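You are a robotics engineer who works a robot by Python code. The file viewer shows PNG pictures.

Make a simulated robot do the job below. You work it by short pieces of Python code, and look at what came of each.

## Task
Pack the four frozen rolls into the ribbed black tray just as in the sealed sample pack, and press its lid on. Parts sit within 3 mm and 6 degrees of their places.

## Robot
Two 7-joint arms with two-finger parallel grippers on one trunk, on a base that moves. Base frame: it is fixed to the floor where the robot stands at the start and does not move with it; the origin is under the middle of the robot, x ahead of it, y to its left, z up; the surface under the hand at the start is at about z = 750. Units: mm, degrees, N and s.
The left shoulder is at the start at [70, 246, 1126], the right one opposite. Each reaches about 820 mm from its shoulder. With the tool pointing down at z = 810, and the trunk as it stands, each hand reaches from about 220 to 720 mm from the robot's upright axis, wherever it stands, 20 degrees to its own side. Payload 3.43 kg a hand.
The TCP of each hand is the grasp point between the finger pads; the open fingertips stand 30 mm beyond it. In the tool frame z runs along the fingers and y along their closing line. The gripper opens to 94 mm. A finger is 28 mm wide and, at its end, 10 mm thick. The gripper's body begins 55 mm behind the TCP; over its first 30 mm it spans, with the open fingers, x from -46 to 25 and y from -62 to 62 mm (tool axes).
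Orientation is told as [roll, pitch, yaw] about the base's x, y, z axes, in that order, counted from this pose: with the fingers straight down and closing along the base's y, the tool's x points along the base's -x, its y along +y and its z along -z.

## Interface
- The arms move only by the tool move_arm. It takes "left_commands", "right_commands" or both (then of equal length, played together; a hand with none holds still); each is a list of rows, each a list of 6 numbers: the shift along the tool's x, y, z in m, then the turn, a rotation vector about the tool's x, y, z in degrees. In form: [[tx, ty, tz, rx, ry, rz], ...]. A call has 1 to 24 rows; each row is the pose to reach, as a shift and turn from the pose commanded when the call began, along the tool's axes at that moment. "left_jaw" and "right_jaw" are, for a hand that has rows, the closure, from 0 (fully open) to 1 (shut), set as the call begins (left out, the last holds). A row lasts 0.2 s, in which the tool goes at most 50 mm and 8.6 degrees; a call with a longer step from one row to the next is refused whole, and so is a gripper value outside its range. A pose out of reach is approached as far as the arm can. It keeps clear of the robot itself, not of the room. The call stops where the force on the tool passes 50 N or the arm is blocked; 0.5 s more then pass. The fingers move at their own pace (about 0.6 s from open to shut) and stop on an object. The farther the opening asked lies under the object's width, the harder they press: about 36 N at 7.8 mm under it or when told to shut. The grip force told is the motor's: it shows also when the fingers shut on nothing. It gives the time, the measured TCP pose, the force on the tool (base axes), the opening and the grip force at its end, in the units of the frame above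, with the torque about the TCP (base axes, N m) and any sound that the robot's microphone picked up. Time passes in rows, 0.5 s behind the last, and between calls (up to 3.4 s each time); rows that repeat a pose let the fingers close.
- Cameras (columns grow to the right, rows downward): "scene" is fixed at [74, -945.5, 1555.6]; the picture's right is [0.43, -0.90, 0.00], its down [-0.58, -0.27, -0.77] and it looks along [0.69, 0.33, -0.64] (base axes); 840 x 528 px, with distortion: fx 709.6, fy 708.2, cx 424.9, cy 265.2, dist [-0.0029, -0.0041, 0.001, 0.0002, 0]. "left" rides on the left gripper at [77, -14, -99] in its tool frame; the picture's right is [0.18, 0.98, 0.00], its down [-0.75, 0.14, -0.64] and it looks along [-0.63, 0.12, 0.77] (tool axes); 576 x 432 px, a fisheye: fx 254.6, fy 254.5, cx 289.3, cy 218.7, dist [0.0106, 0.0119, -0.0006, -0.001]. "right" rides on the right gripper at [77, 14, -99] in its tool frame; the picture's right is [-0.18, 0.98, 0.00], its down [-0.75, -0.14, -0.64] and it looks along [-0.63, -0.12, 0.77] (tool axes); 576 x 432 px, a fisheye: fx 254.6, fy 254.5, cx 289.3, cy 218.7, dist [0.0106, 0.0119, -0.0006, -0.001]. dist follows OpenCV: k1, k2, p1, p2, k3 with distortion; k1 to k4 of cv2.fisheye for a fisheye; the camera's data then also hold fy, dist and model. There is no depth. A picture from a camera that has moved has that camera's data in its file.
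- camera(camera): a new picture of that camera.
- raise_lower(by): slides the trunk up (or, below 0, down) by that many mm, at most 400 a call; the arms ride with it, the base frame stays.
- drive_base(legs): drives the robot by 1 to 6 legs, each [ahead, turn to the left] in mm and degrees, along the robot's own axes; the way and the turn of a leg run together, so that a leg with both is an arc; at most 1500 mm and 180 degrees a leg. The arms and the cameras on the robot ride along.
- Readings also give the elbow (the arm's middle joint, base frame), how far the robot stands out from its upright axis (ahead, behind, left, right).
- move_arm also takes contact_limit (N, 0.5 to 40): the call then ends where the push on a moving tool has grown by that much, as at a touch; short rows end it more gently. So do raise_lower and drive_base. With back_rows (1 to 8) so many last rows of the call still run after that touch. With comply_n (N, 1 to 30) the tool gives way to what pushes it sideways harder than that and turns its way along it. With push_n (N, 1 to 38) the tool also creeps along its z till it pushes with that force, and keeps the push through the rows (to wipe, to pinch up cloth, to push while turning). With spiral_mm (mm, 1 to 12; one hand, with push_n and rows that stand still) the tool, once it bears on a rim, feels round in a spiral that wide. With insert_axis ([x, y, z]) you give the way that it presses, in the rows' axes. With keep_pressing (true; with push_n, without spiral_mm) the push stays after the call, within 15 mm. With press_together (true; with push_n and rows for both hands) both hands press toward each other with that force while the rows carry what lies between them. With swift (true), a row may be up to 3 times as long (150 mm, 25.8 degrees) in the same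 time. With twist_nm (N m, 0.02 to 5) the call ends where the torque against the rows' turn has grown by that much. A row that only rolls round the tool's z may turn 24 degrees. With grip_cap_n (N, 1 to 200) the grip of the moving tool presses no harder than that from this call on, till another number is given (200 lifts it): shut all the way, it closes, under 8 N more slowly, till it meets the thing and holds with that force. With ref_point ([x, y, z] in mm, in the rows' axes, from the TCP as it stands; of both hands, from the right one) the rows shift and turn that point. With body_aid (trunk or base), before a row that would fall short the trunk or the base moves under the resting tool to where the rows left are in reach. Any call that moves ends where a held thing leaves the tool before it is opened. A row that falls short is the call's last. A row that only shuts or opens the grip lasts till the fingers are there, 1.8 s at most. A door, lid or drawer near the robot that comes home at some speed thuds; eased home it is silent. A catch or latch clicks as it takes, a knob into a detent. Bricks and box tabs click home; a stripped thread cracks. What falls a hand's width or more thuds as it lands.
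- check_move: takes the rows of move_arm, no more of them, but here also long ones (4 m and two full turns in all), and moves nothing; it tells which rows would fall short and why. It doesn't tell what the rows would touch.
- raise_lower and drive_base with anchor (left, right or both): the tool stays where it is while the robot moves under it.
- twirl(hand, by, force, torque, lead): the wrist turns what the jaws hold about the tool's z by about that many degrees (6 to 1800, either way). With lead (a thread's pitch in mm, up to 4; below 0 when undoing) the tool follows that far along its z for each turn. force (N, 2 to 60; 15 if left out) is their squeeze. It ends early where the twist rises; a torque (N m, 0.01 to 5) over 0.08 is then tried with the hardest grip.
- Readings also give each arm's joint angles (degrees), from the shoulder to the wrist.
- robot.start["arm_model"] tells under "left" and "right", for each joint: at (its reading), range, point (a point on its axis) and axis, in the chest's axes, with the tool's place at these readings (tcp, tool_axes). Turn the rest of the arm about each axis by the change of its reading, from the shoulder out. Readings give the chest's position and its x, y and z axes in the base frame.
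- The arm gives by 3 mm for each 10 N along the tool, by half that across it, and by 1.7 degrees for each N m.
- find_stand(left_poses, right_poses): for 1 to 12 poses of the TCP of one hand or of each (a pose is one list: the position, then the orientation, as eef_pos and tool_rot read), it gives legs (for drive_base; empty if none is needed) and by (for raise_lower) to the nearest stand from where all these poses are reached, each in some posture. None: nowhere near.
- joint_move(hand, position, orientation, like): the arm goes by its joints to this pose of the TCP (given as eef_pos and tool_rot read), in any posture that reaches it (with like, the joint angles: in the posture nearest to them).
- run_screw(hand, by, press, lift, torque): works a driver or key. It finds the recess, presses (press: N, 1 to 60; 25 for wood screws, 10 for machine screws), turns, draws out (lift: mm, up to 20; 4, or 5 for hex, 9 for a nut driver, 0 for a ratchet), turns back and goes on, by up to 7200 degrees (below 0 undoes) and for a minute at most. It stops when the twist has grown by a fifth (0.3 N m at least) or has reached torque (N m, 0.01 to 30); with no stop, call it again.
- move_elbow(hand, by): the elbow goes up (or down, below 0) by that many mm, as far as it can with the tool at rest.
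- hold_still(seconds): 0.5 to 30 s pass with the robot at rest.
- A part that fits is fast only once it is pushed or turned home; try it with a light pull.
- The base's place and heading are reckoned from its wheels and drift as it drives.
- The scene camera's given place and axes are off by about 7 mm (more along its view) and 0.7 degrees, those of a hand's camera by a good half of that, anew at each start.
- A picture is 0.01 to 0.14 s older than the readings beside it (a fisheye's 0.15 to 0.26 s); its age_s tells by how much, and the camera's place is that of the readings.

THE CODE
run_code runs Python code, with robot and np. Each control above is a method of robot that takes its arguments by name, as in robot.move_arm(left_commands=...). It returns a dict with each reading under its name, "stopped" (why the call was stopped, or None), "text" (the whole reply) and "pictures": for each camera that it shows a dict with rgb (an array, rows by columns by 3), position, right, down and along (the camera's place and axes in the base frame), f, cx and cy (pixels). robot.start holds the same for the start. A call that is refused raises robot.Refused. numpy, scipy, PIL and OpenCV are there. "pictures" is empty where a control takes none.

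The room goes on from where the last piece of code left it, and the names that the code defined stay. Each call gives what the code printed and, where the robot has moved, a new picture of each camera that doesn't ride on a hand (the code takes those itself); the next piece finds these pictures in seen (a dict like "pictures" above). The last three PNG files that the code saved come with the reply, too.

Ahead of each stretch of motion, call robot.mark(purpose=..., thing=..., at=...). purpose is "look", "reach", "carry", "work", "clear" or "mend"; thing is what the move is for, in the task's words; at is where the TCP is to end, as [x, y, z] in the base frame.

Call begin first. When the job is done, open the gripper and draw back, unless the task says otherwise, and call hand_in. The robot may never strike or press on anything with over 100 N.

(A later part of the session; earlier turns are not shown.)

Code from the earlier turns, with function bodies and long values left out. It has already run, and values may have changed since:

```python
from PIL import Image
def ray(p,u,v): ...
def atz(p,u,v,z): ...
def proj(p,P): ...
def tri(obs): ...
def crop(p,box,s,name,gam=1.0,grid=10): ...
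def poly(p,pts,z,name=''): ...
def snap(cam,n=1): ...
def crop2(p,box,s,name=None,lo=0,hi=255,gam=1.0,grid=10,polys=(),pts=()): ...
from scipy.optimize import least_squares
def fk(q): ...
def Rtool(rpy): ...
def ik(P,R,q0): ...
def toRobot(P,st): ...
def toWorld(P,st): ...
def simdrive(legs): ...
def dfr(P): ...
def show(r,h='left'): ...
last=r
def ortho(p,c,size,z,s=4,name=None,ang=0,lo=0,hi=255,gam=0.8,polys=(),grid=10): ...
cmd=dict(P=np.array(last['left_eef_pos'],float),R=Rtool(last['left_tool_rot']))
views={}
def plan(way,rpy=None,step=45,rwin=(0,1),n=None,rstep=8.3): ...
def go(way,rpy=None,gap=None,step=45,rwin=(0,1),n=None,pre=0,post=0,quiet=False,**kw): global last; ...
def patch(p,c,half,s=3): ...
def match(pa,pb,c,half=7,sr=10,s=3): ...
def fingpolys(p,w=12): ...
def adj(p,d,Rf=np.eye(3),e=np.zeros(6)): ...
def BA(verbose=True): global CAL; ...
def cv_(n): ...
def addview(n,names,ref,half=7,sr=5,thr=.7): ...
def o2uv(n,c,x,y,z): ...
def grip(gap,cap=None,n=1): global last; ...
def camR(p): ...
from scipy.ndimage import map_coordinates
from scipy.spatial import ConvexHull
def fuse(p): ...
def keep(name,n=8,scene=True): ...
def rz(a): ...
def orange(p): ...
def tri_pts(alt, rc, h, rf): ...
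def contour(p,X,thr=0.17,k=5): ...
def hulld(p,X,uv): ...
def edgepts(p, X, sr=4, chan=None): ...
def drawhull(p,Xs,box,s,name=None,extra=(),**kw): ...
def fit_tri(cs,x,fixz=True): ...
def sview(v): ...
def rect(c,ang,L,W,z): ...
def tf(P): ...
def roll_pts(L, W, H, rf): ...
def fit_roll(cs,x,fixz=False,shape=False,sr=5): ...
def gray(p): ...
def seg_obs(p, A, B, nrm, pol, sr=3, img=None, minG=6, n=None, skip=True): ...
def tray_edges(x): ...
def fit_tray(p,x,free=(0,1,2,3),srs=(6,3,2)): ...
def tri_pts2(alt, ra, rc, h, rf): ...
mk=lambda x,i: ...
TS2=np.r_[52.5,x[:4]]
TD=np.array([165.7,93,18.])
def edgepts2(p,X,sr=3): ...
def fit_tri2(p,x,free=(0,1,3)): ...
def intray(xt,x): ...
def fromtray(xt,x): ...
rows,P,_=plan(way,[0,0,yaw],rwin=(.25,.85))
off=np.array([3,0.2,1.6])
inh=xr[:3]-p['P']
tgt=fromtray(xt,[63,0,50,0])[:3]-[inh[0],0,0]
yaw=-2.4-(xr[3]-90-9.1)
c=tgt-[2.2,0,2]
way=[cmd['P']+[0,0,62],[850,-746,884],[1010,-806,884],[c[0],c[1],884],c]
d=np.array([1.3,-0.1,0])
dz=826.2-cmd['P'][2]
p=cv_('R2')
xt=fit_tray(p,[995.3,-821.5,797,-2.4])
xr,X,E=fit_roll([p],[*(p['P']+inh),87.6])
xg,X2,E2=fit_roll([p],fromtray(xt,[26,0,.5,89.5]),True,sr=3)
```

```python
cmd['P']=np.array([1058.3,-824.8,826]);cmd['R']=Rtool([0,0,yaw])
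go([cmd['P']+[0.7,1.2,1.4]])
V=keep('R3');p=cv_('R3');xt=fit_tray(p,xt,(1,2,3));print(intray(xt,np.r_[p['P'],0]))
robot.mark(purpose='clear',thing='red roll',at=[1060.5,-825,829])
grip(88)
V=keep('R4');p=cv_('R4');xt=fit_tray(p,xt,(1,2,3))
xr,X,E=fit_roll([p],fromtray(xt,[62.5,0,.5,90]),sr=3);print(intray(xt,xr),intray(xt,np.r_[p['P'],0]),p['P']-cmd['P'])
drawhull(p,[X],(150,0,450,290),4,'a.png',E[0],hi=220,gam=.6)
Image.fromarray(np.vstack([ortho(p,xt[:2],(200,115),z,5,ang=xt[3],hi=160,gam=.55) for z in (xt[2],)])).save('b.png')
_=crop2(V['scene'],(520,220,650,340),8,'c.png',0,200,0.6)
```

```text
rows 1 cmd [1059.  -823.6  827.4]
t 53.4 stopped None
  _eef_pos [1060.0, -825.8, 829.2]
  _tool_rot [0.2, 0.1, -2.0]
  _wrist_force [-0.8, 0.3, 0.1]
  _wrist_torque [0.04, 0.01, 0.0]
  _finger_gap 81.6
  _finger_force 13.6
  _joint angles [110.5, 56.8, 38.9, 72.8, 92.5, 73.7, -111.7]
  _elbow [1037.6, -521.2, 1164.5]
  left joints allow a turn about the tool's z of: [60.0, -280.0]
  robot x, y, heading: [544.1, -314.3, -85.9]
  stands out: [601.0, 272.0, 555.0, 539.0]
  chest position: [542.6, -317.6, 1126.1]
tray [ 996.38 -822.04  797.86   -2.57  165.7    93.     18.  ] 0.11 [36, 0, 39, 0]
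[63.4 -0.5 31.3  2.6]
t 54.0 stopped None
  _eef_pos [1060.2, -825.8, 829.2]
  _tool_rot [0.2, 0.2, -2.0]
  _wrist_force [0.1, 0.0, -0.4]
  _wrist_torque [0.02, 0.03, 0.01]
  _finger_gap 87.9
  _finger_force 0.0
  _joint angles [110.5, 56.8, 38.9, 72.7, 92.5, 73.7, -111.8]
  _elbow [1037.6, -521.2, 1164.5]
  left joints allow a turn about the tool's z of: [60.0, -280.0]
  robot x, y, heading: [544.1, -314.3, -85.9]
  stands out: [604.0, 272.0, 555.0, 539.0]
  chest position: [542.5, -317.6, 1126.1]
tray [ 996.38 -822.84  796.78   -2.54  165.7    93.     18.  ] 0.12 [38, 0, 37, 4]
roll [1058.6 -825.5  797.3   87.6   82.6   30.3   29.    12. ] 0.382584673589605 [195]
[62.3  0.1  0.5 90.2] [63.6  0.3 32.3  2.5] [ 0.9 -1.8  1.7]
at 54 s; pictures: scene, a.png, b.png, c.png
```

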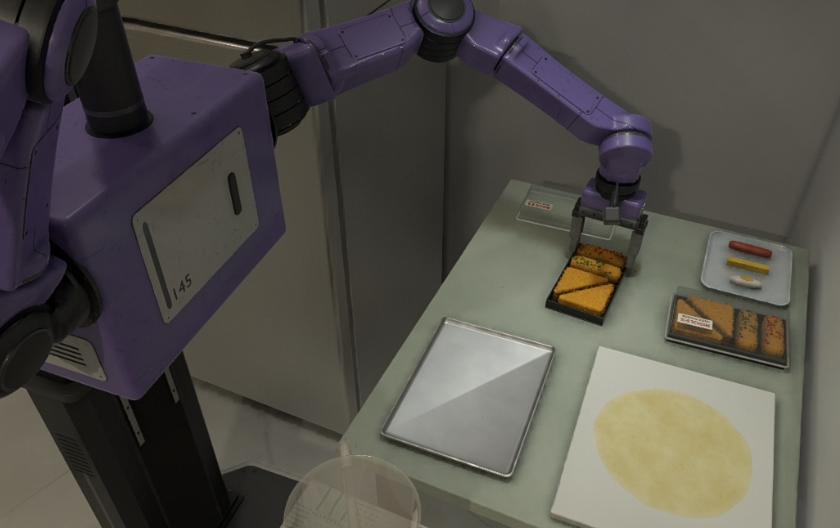

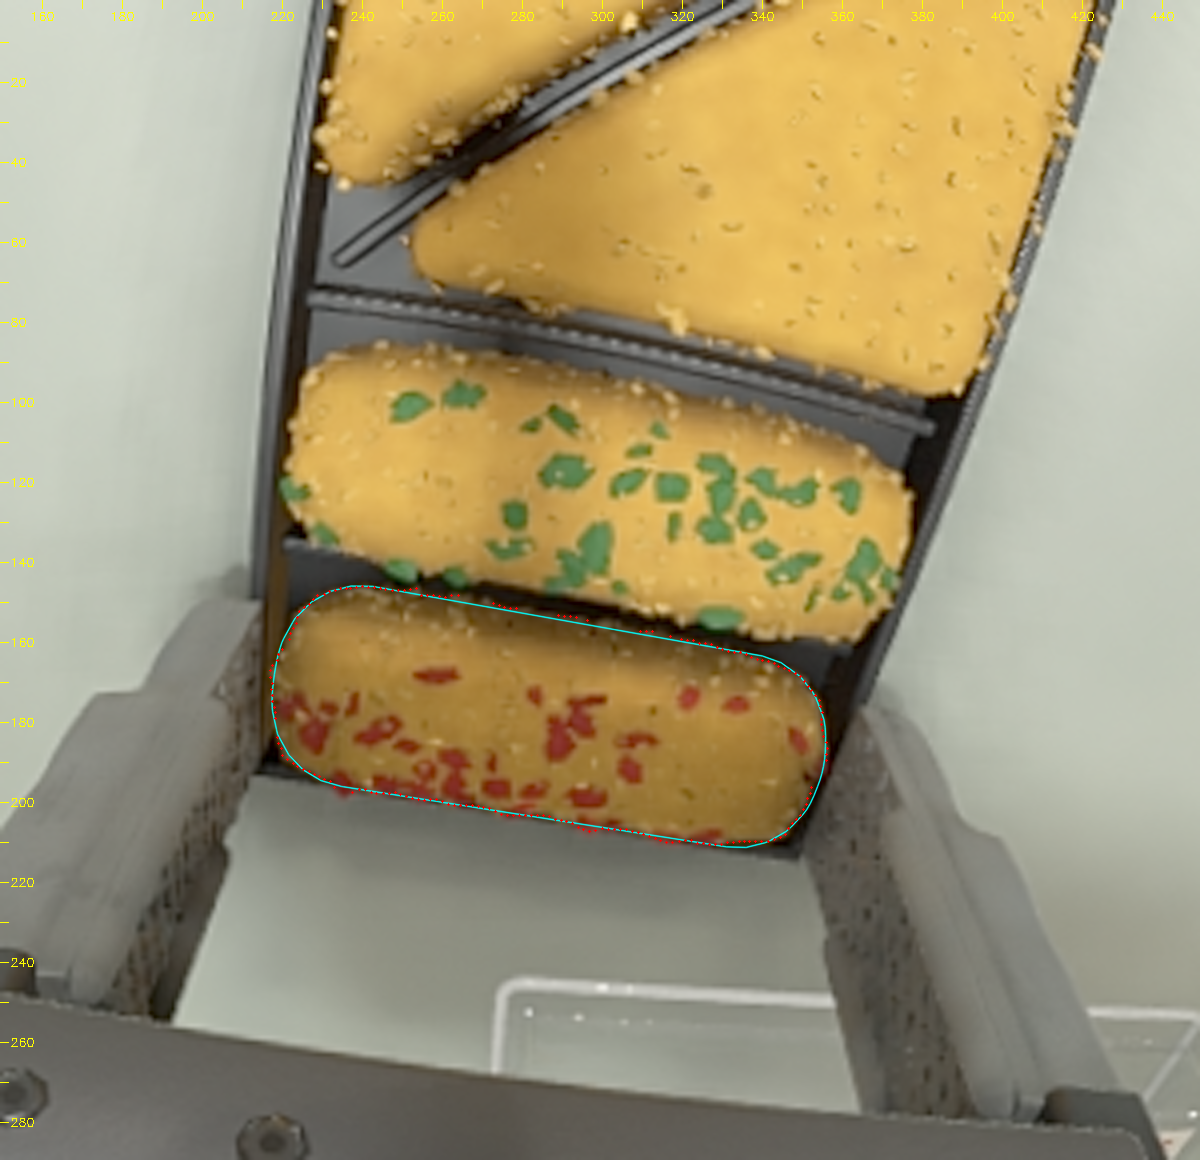

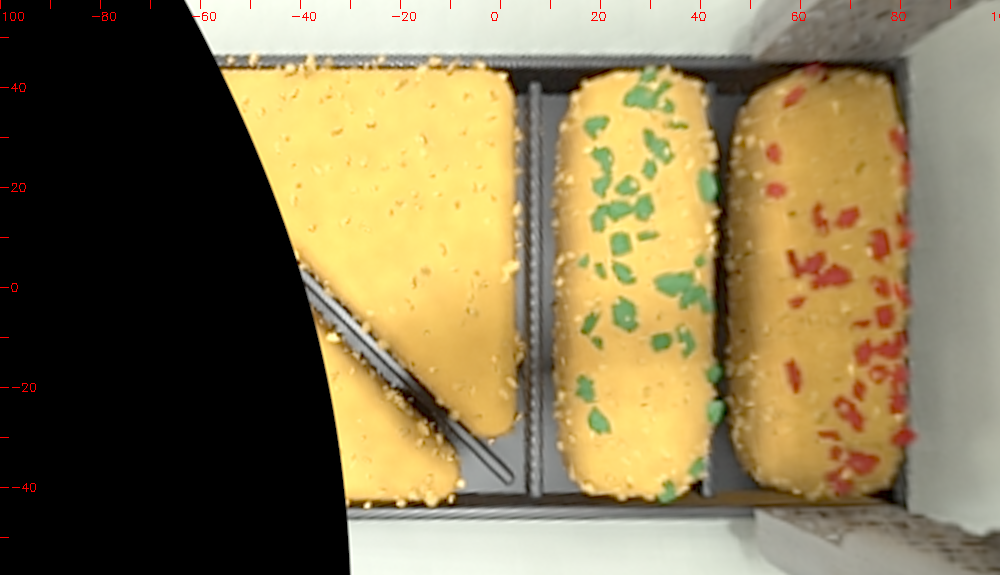

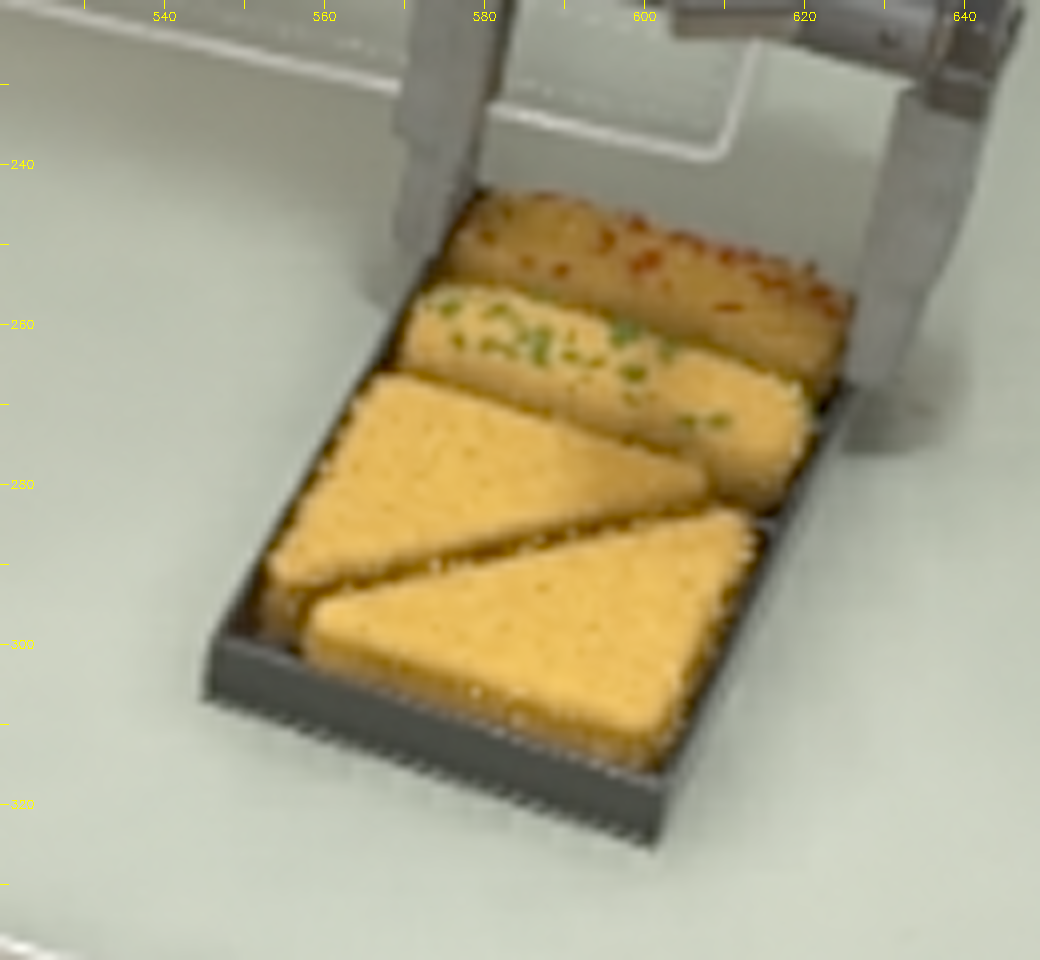

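```python
def totray(p,xt):
    q=dict(p);R=rz(xt[3]).T;q['position']=R@(p['position']-xt[:3])
    for k in ('right','down','along'): q[k]=R@p[k]
    return q
TV={}
for n in ('A5','B2','B3','B4','G1','G4'):
    x=fit_tray(cv_(n),[994.5,-822.5,797,-2.3]);TV[n]=totray(cv_(n),x)
x=xt.copy();x[0]-=1.15;TV['R4']=totray(cv_('R4'),x)
mk=lambda x: tri_pts2(*TS2)@rz(x[3]).T+x[:3]
Xs=[]
for g in ([-57.5,-21,12,225],[-17,21,12,45]):
    x=np.array(g,float);cs=[TV[n] for n in ('B3','B4','G1','G4','R4')]
    for it in range(3):
        E=[edgepts2(c,mk(x),2.5) for c in cs]
        s=least_squares(lambda x:np.concatenate([hulld(c,mk(x),e) for c,e in zip(cs,E)]),x,loss='cauchy',f_scale=.7,diff_step=1e-4);x=s.x
    print(x,np.median(abs(s.fun)),mk(x).min(0),mk(x).max(0));Xs.append(mk(x))
po=[X[ConvexHull(X[:,:2]).vertices] for X in Xs]
ims=[ortho(TV[n],(-36,0),(104,104),-6,6,hi=160,gam=.55,polys=po) for n in ('B2','B4','G4','R4')]
Image.fromarray(np.vstack([np.hstack(ims[:2]),np.hstack(ims[2:])])).save('a.png')
# the sample, seen by the hand camera and the scene camera
ims=[ortho(cv_(n),(975,-1000),(104,104),803,6,ang=-85.5,hi=200,gam=.7) for n in ('G1','G4','R1','S')]
Image.fromarray(np.vstack([np.hstack(ims[:2]),np.hstack(ims[2:])])).save('b.png')
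```

```text
tray [ 992.42 -822.63  798.2    -2.16  165.7    93.     18.  ] 0.11 [55, 28, 24, 14]
tray [ 993.65 -823.69  795.1    -2.16  165.7    93.     18.  ] 0.01 [14, 2, 69, 28]
tray [ 995.82 -821.34  797.43   -2.3   165.7    93.     18.  ] 0.03 [19, 8, 68, 27]
tray [ 996.63 -822.72  797.49   -2.34  165.7    93.     18.  ] 0.02 [27, 8, 70, 29]
tray [ 995.34 -820.67  797.24   -2.31  165.7    93.     18.  ] 0.16 [37, 12, 52, 30]
tray [ 995.35 -821.54  797.34   -2.36  165.7    93.     18.  ] 0.14 [29, 8, 58, 37]
[-57.6 -21.2  12.  225.1] 0.5109008585122723 [-78.6 -42.1 -16.5] [-7.4 28.9 11.9]
[-17.7  20.8  11.5  45. ] 0.46767156636070695 [-67.8 -29.4 -16.9] [ 3.2 41.7 11.5]
at 54 s; pictures: a.png, b.png
```

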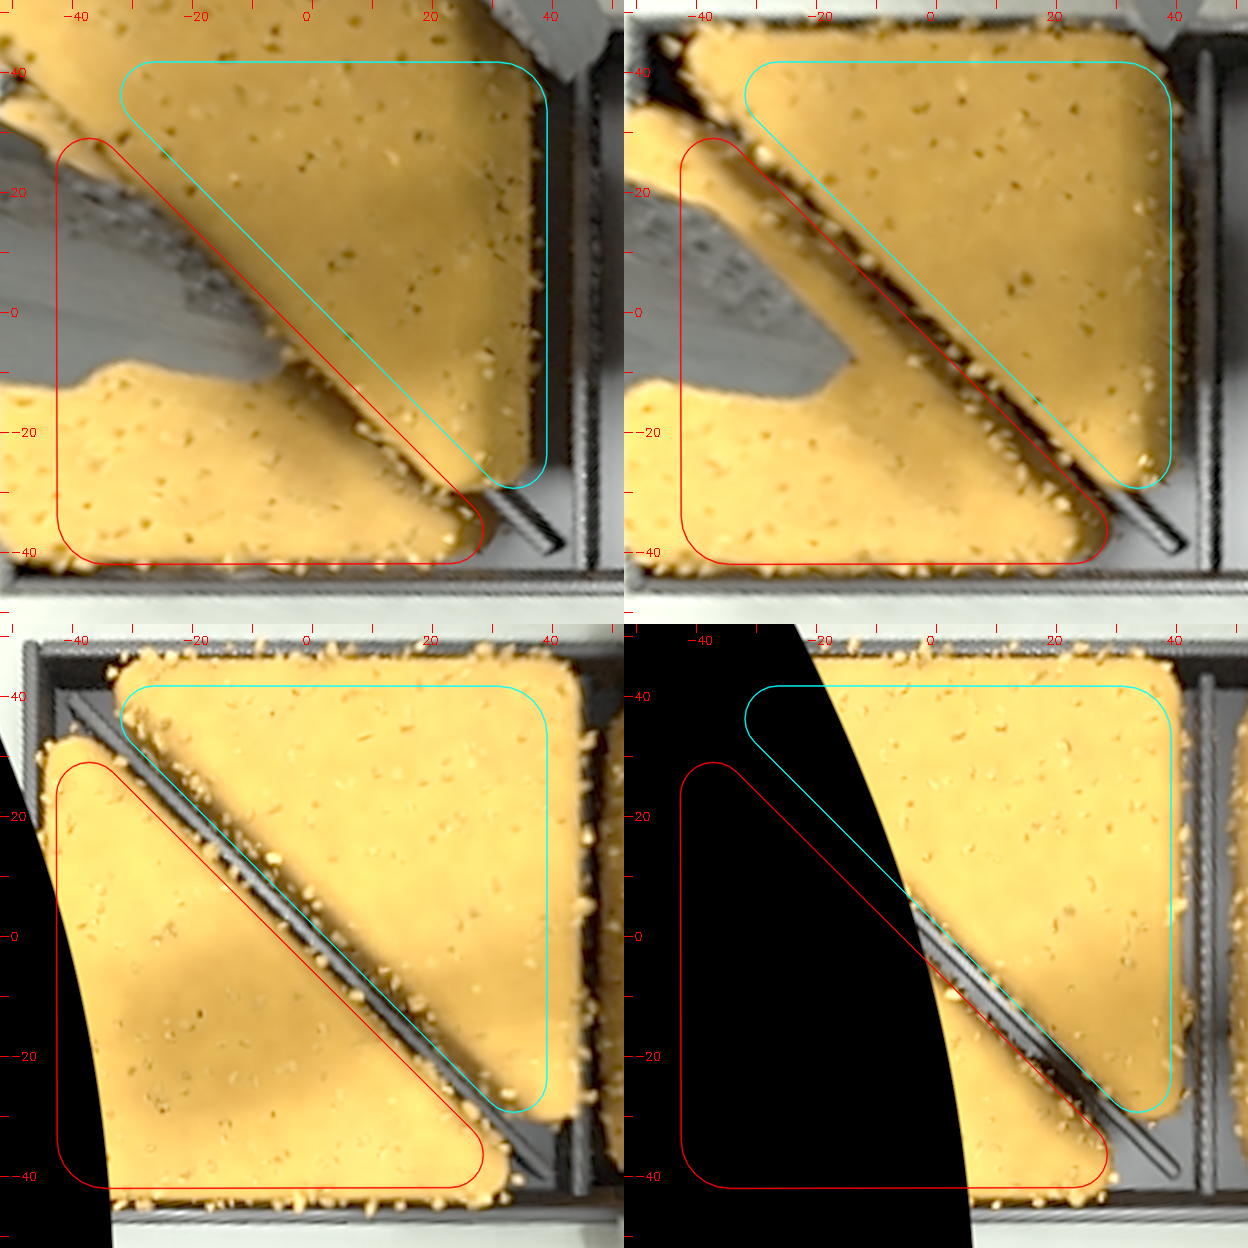

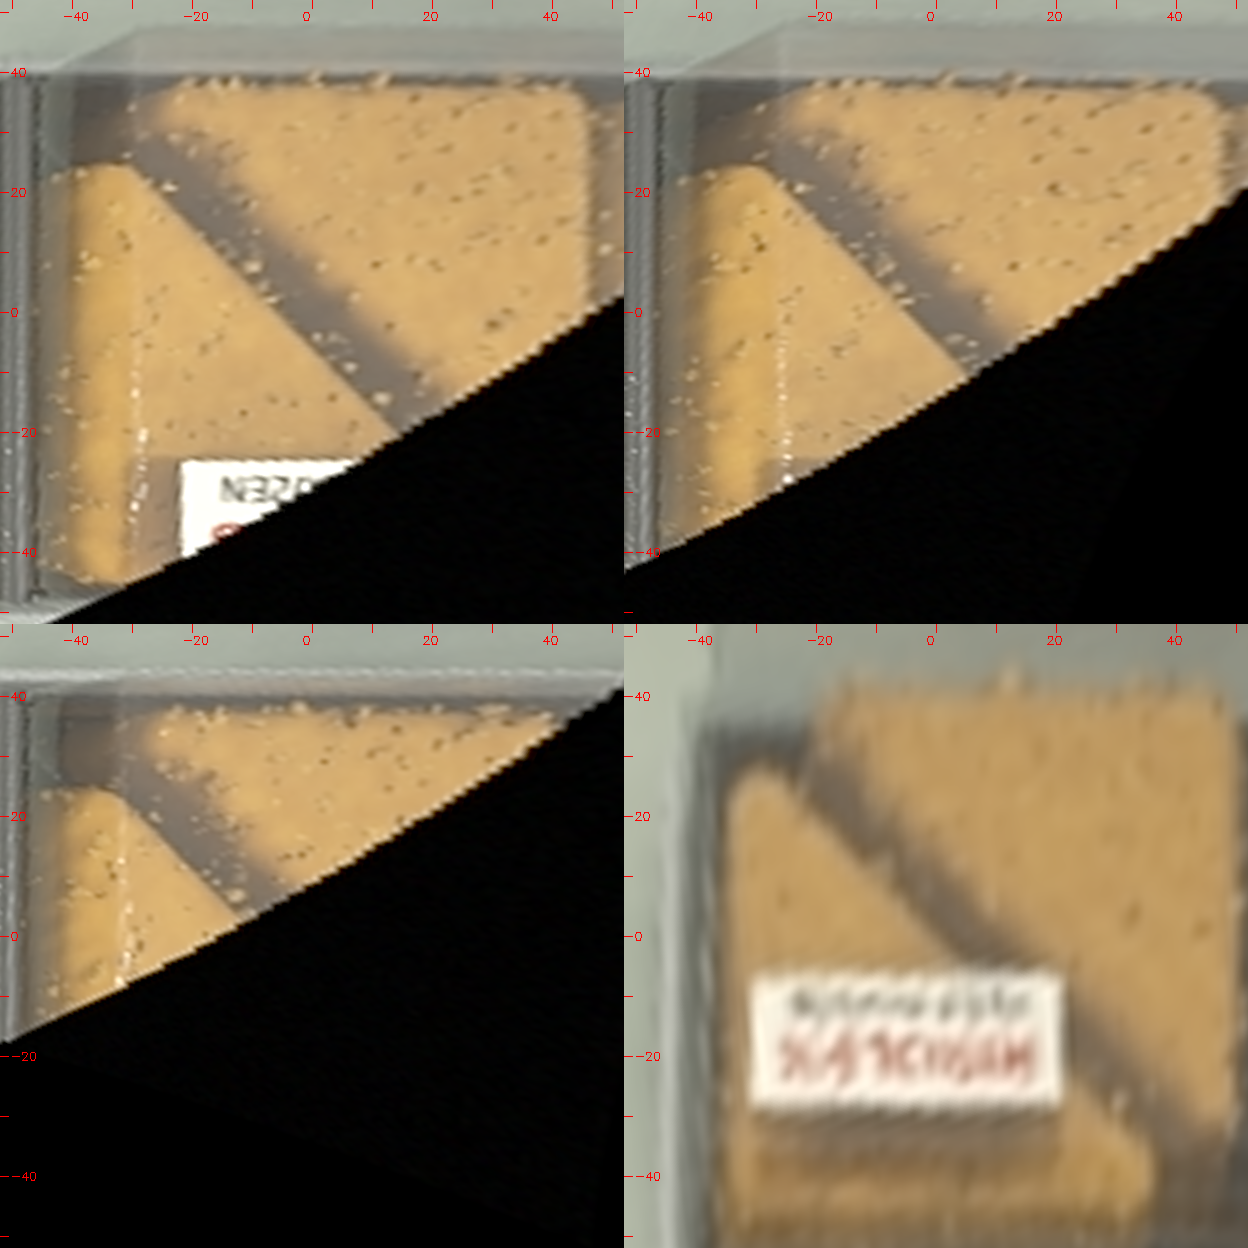

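```python
xt0=np.array([995.3,-822.3,797.2,-2.35]);off=np.array([1.6,-1.0,1.8])
T=lambda x,y,z: fromtray(xt0,[x,y,z,0])[:3]
way=[cmd['P']+[0,0,26],T(0,-5,56)-off,T(-87,-14,56)-off,T(-87,-14,35)-off]
robot.mark(purpose='mend',thing='second triangular roll',at=T(-79,-14,33).tolist())
go(way,[0,0,-2.3],gap=94,step=32)
V=keep('N1');p=cv_('N1');xt=fit_tray(p,xt0);q=totray(p,xt);print(intray(xt,np.r_[p['P'],0]))
def both(q):
    Xs=[]
    for g in ([-57.6,-21.2,11.7,225],[-17,20.8,11.7,45]):
        x,X,E=fit_tri2(q,g);print(x,len(E));Xs.append(X)
    return Xs
Xs=both(q)
drawhull(q,Xs,(170,100,430,290),5,'a.png',hi=220,gam=.6)
_=crop2(V['scene'],(520,220,650,340),8,'c.png',0,200,0.6)
```

```text
rows 8 cmd [ 906.2 -831.7  830.4]
t 56.1 stopped None
  _eef_pos [908.1, -831.3, 835.6]
  _tool_rot [0.2, -0.1, -2.4]
  _wrist_force [0.6, -0.5, 0.7]
  _wrist_torque [0.03, 0.03, -0.02]
  _finger_gap 93.9
  _finger_force 0.0
  _joint angles [112.3, 48.4, 41.8, 89.4, 87.6, 71.0, -86.2]
  _elbow [1012.5, -555.3, 1183.5]
  left joints allow a turn about the tool's z of: [80.0, -260.0]
  robot x, y, heading: [544.1, -314.3, -85.9]
  stands out: [602.0, 272.0, 528.0, 539.0]
  chest position: [542.8, -317.7, 1126.1]
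tray [1003.35 -825.95  776.5    -2.41  165.7    93.     18.  ] 0.15 [0, 9, 39, 0]
[-94.7  -9.8  58.5   2.4]
[-60.7 -23.1  11.7 227.1] 1
[-17.   20.8  11.7  45. ] 0
at 56 s; pictures: scene, a.png, c.png
```

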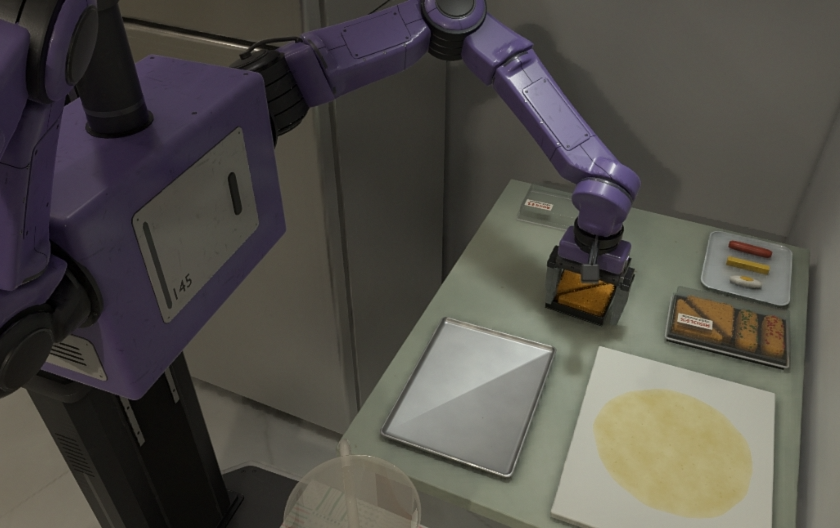

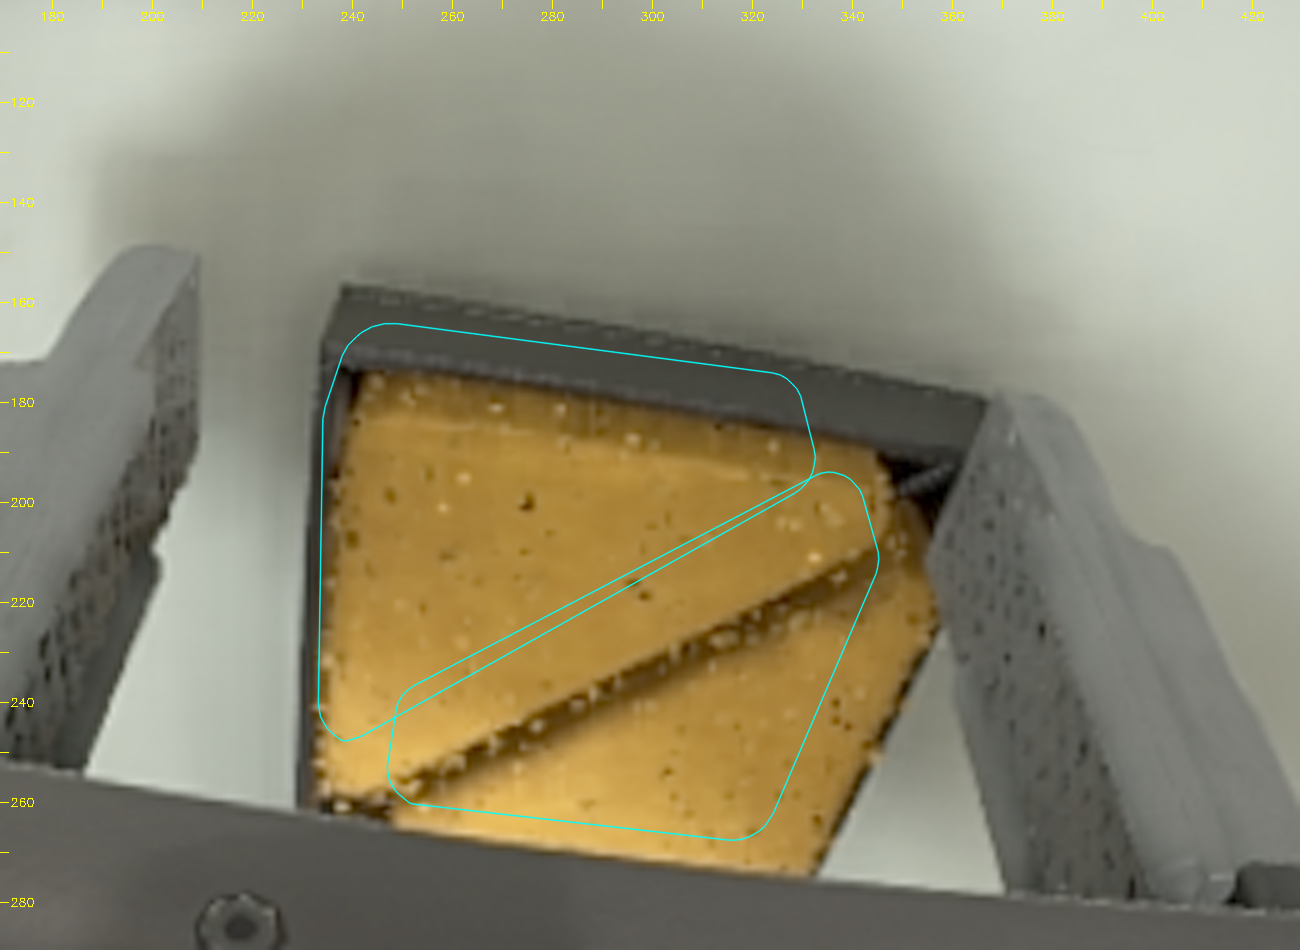

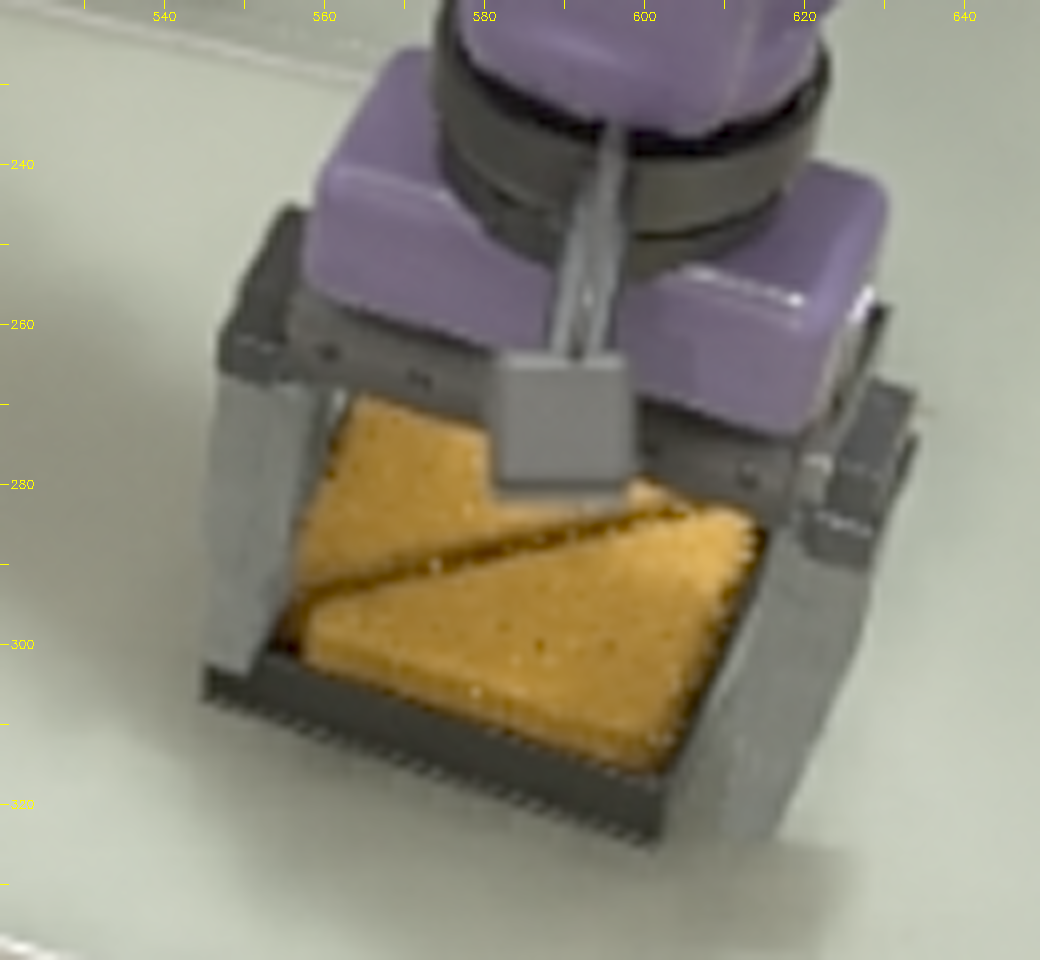

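```python
def fit_tray(p,x,free=(0,1,2,3),srs=(6,3,2),minG=12):
    x=np.r_[x[:4],TD].astype(float);free=list(free)
    def sil(x):
        out=[]
        for A,B,n in tray_edges(x):
            dz=np.array([0,0,-x[6]]) if (p['position']-A)@n>0 else 0
            out.append((A+dz,B+dz,n))
        return out
    for sr in srs:
        ob=[seg_obs(p,A,B,n,1,sr,minG=minG) for A,B,n in sil(x)]
        def f(y):
            z=x.copy();z[free]=y
            return np.concatenate([((proj(p,A+t[:,None]*(B-A))-uv)*N).sum(1) for (A,B,n),(t,uv,N) in zip(sil(z),ob) if len(t)])
        s=least_squares(f,x[free],loss='cauchy',f_scale=.4,diff_step=1e-6);x[free]=s.x
    with np.printoptions(precision=2): print('tray',x,round(np.median(abs(s.fun)),2),[len(o[0]) for o in ob])
    return x
xt=fit_tray(p,xt0,(0,1,3));q=totray(p,xt);print(intray(xt,np.r_[p['P'],0]));TV['N1']=q
print(atz(q,233.5,168.8,0),atz(q,238,156,-18))
Xs=both(q)
a=drawhull(q,Xs,(170,100,430,290),5,'a.png',hi=220,gam=.6,polys=[rect((0,0),0,165.7,93,0),rect((0,0),0,165.7,93,-18)])
```

```text
tray [ 992.82 -822.58  797.2    -2.51  165.7    93.     18.  ] 0.2 [5, 46, 44, 0]
[-84.  -12.8  37.8   2.5]
[-82.9 -46.4   0. ] [-82.8 -46.6 -18. ]
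[-58.8 -20.8  11.7 224.5] 30
[-17.   19.8  11.7  45.5] 0
at 56 s; pictures: a.png
```

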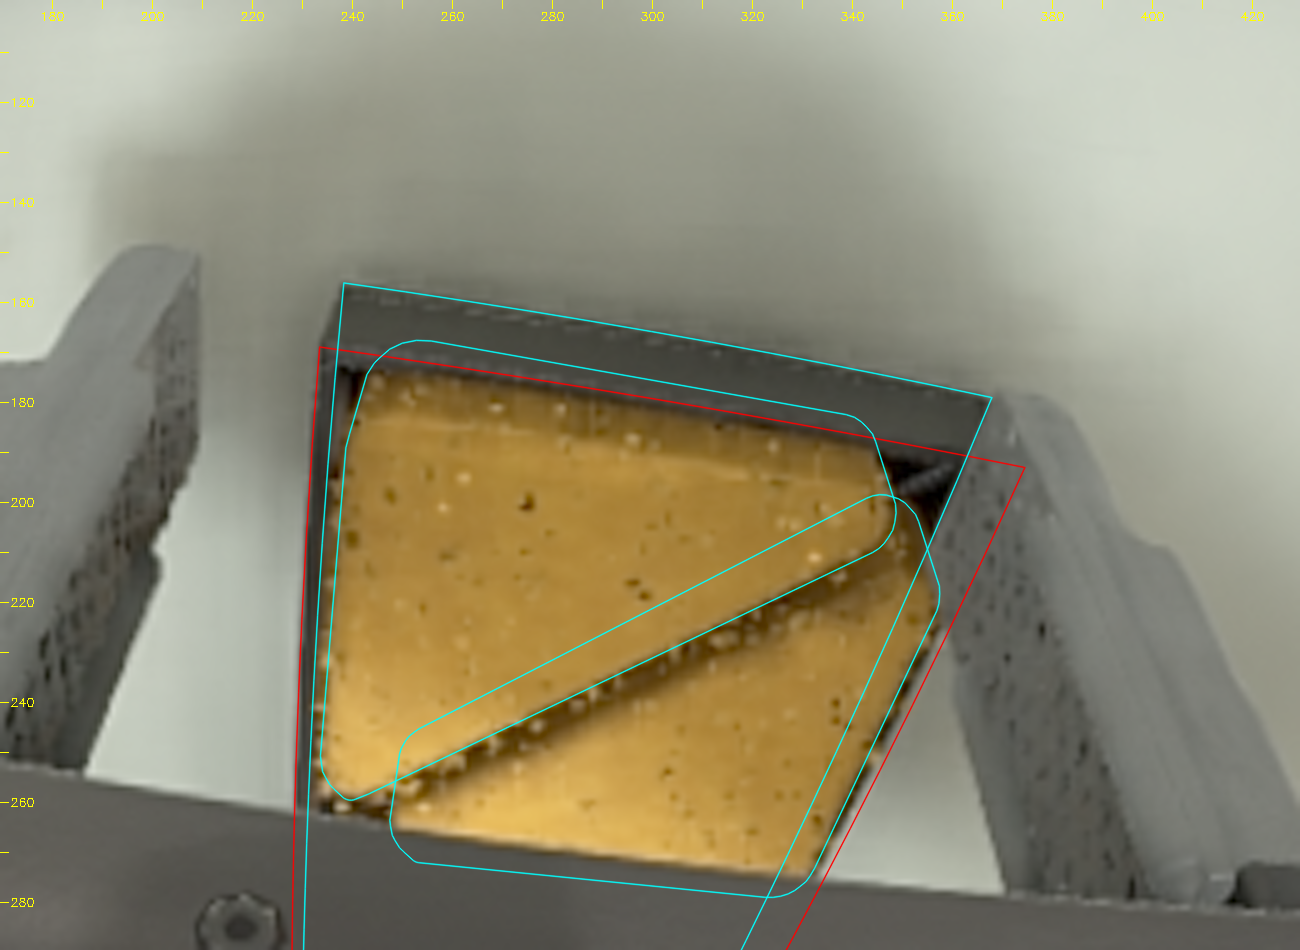

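```python
go([cmd['P']+[1,-0.5,-3.3],cmd['P']+[4.8,-0.7,-3.3]],step=2.2)
def reg(n):
    V=keep(n);p=cv_(n);xt=fit_tray(p,[992.8,-822.6,797.2,-2.5],(0,1,3));q=totray(p,xt);TV[n]=q;print('tcp',intray(xt,np.r_[p['P'],0]))
    for nm,c,h in (('A',(-58,-20,9),14),('A2',(-68,5,9),9),('B',(-22,18,9),12),('B2',(-40,28,9),8),('B3',(-12,-2,9),8)):
        a,b,m=match(TV['N1'],q,np.array(c,float),h,5);print(nm,atz(q,*b,9)-c,round(m,2))
    Image.fromarray(np.hstack([ortho(TV[k],(-36,0),(104,104),8,6.5,hi=200,gam=.7,polys=po) for k in ('N1',n)])).save('a.png')
    crop2(V['scene'],(520,220,650,340),8,'c.png',0,200,0.6)
    return xt
xt=reg('N2')
```

```text
rows 5 cmd [ 911.  -832.4  827.1]
t 57.5 stopped None
  _eef_pos [913.8, -832.6, 831.8]
  _tool_rot [0.2, 0.0, -2.5]
  _wrist_force [-0.3, -0.4, -0.2]
  _wrist_torque [0.0, 0.01, -0.03]
  _finger_gap 93.9
  _finger_force 0.1
  _joint angles [111.5, 48.4, 41.9, 88.4, 87.9, 70.6, -86.9]
  _elbow [1015.2, -554.7, 1181.4]
  left joints allow a turn about the tool's z of: [80.0, -260.0]
  robot x, y, heading: [544.1, -314.3, -85.9]
  stands out: [604.0, 272.0, 528.0, 539.0]
  chest position: [542.5, -317.7, 1126.1]
tray [ 995.93 -822.72  797.2    -2.52  165.7    93.     18.  ] 0.18 [1, 45, 43, 0]
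tcp [-82.2 -13.8  34.1   2.5]
A [1.1 0.3 0. ] 0.31
A2 [0.7 1.1 0. ] 0.79
B [1.9 1.4 0. ] 0.18
B2 [1.4 1.7 0. ] 0.53
B3 [-2.8  5.8  0. ] 0.93
at 57 s; pictures: scene, a.png, c.png
```

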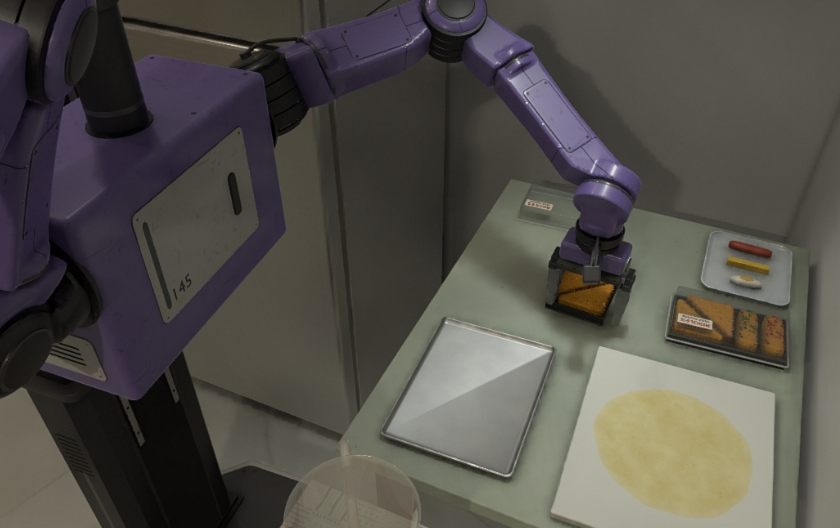

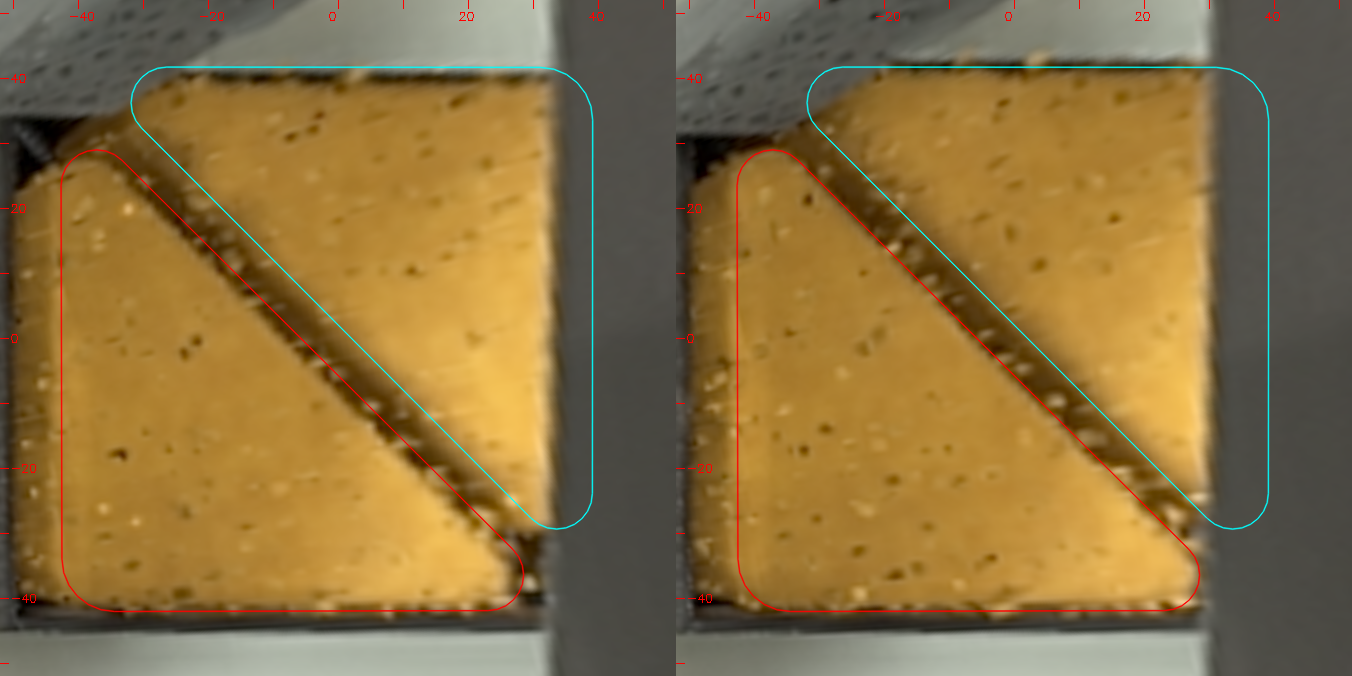

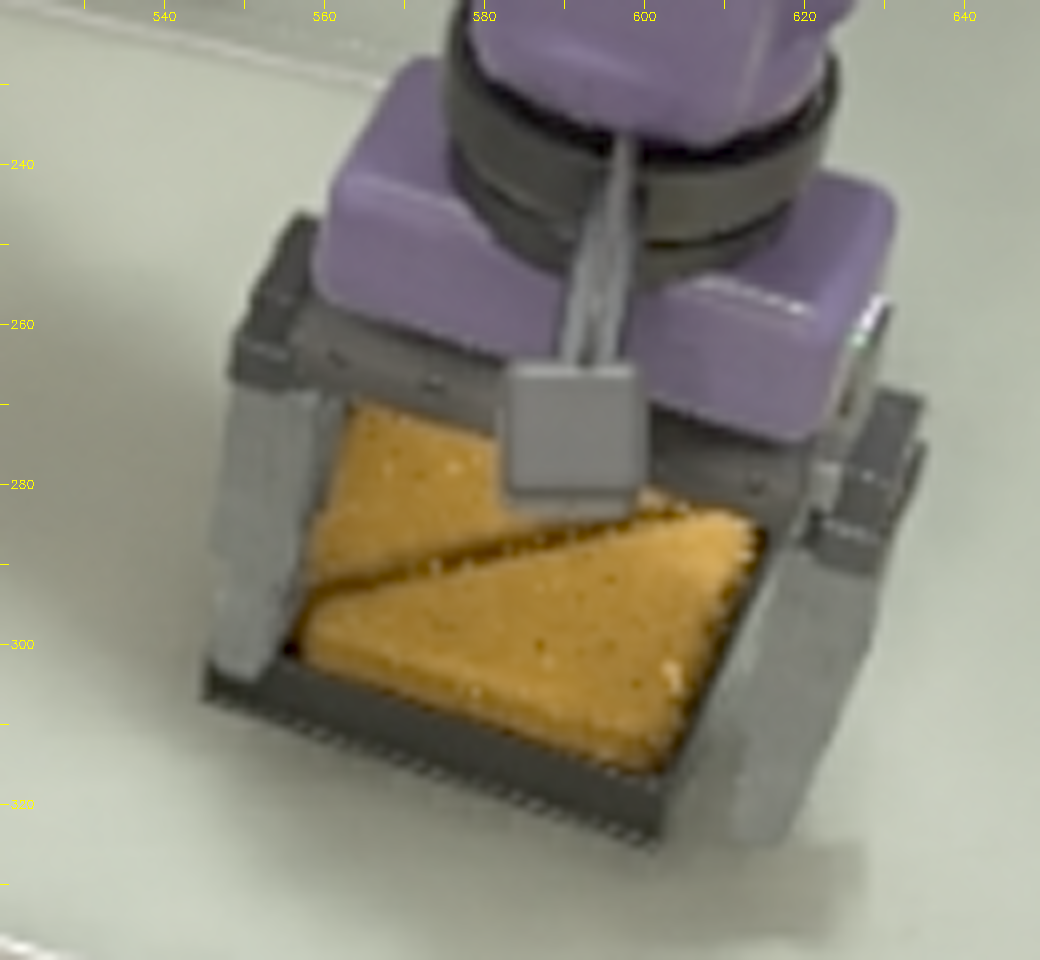

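```python
go([cmd['P']+[3.0,-0.1,-0.6]],step=1.6)
xt=reg('N3')
def prof(q,z=8):
    s=np.arange(-12,12,.1);t=np.arange(-22,22,.5)
    P=np.array([-36.3,0,z])+s[:,None,None]*np.array([.707,.707,0])+t[None,:,None]*np.array([.707,-.707,0])
    uv=proj(q,P.reshape(-1,3));I=map_coordinates(q['f32'][...,0],[uv[:,1],uv[:,0]],order=3).reshape(len(s),len(t))
    I=np.median(I/I[:30].mean(0),1);return s,I
def gapw(q):
    s,I=prof(q);j=I.argmin();a=np.interp(-(I[j]+I[:30].mean())/2,-np.minimum.accumulate(I[:j]),s[:j]);b=np.interp((I[j]+I[-20:].mean())/2,np.maximum.accumulate(I[j:]),s[j:]);return np.round([a,b,b-a],2).tolist()
xs=fit_tray(sview(views['gpre']['scene']),[999,-822,795,-2.4],(0,1,3))
for n in ('N1','N2','N3'): print(n,gapw(TV[n]),gapw(totray(sview(views[n]['scene']),xs)))
```

```text
rows 2 cmd [ 914.  -832.5  826.5]
t 58.2 stopped None
  _eef_pos [914.7, -832.6, 830.1]
  _tool_rot [0.1, -0.1, -2.4]
  _wrist_force [1.3, -0.2, 0.8]
  _wrist_torque [0.02, 0.03, -0.03]
  _finger_gap 93.9
  _finger_force 0.1
  _joint angles [111.6, 48.6, 41.8, 88.2, 87.9, 70.6, -87.4]
  _elbow [1011.5, -552.0, 1181.7]
  left joints allow a turn about the tool's z of: [80.0, -260.0]
  robot x, y, heading: [544.1, -314.3, -85.9]
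  stands out: [604.0, 272.0, 529.0, 539.0]
  chest position: [542.5, -317.7, 1126.1]
tray [ 994.98 -822.72  797.2    -2.46  165.7    93.     18.  ] 0.15 [0, 46, 44, 0]
tcp [-79.  -13.4  33.4   2.5]
A [ 0.3 -0.8  0. ] 0.2
A2 [0.3 0.9 0. ] 0.72
B [ 1.7 -0.  -0. ] 0.29
B2 [2.7 1.1 0. ] 0.75
B3 [-0.3  6.2  0. ] 0.91
tray [ 997.76 -821.29  795.     -2.81  165.7    93.     18.  ] 0.4 [40, 46, 75, 46]
N1 [-5.9, 1.33, 7.23] [-5.99, 1.07, 7.05]
N2 [-4.41, 2.83, 7.24] [-5.96, 1.25, 7.21]
N3 [-5.3, 2.73, 8.04] [-5.96, 2.72, 8.68]
at 58 s; pictures: scene, a.png, c.png
```

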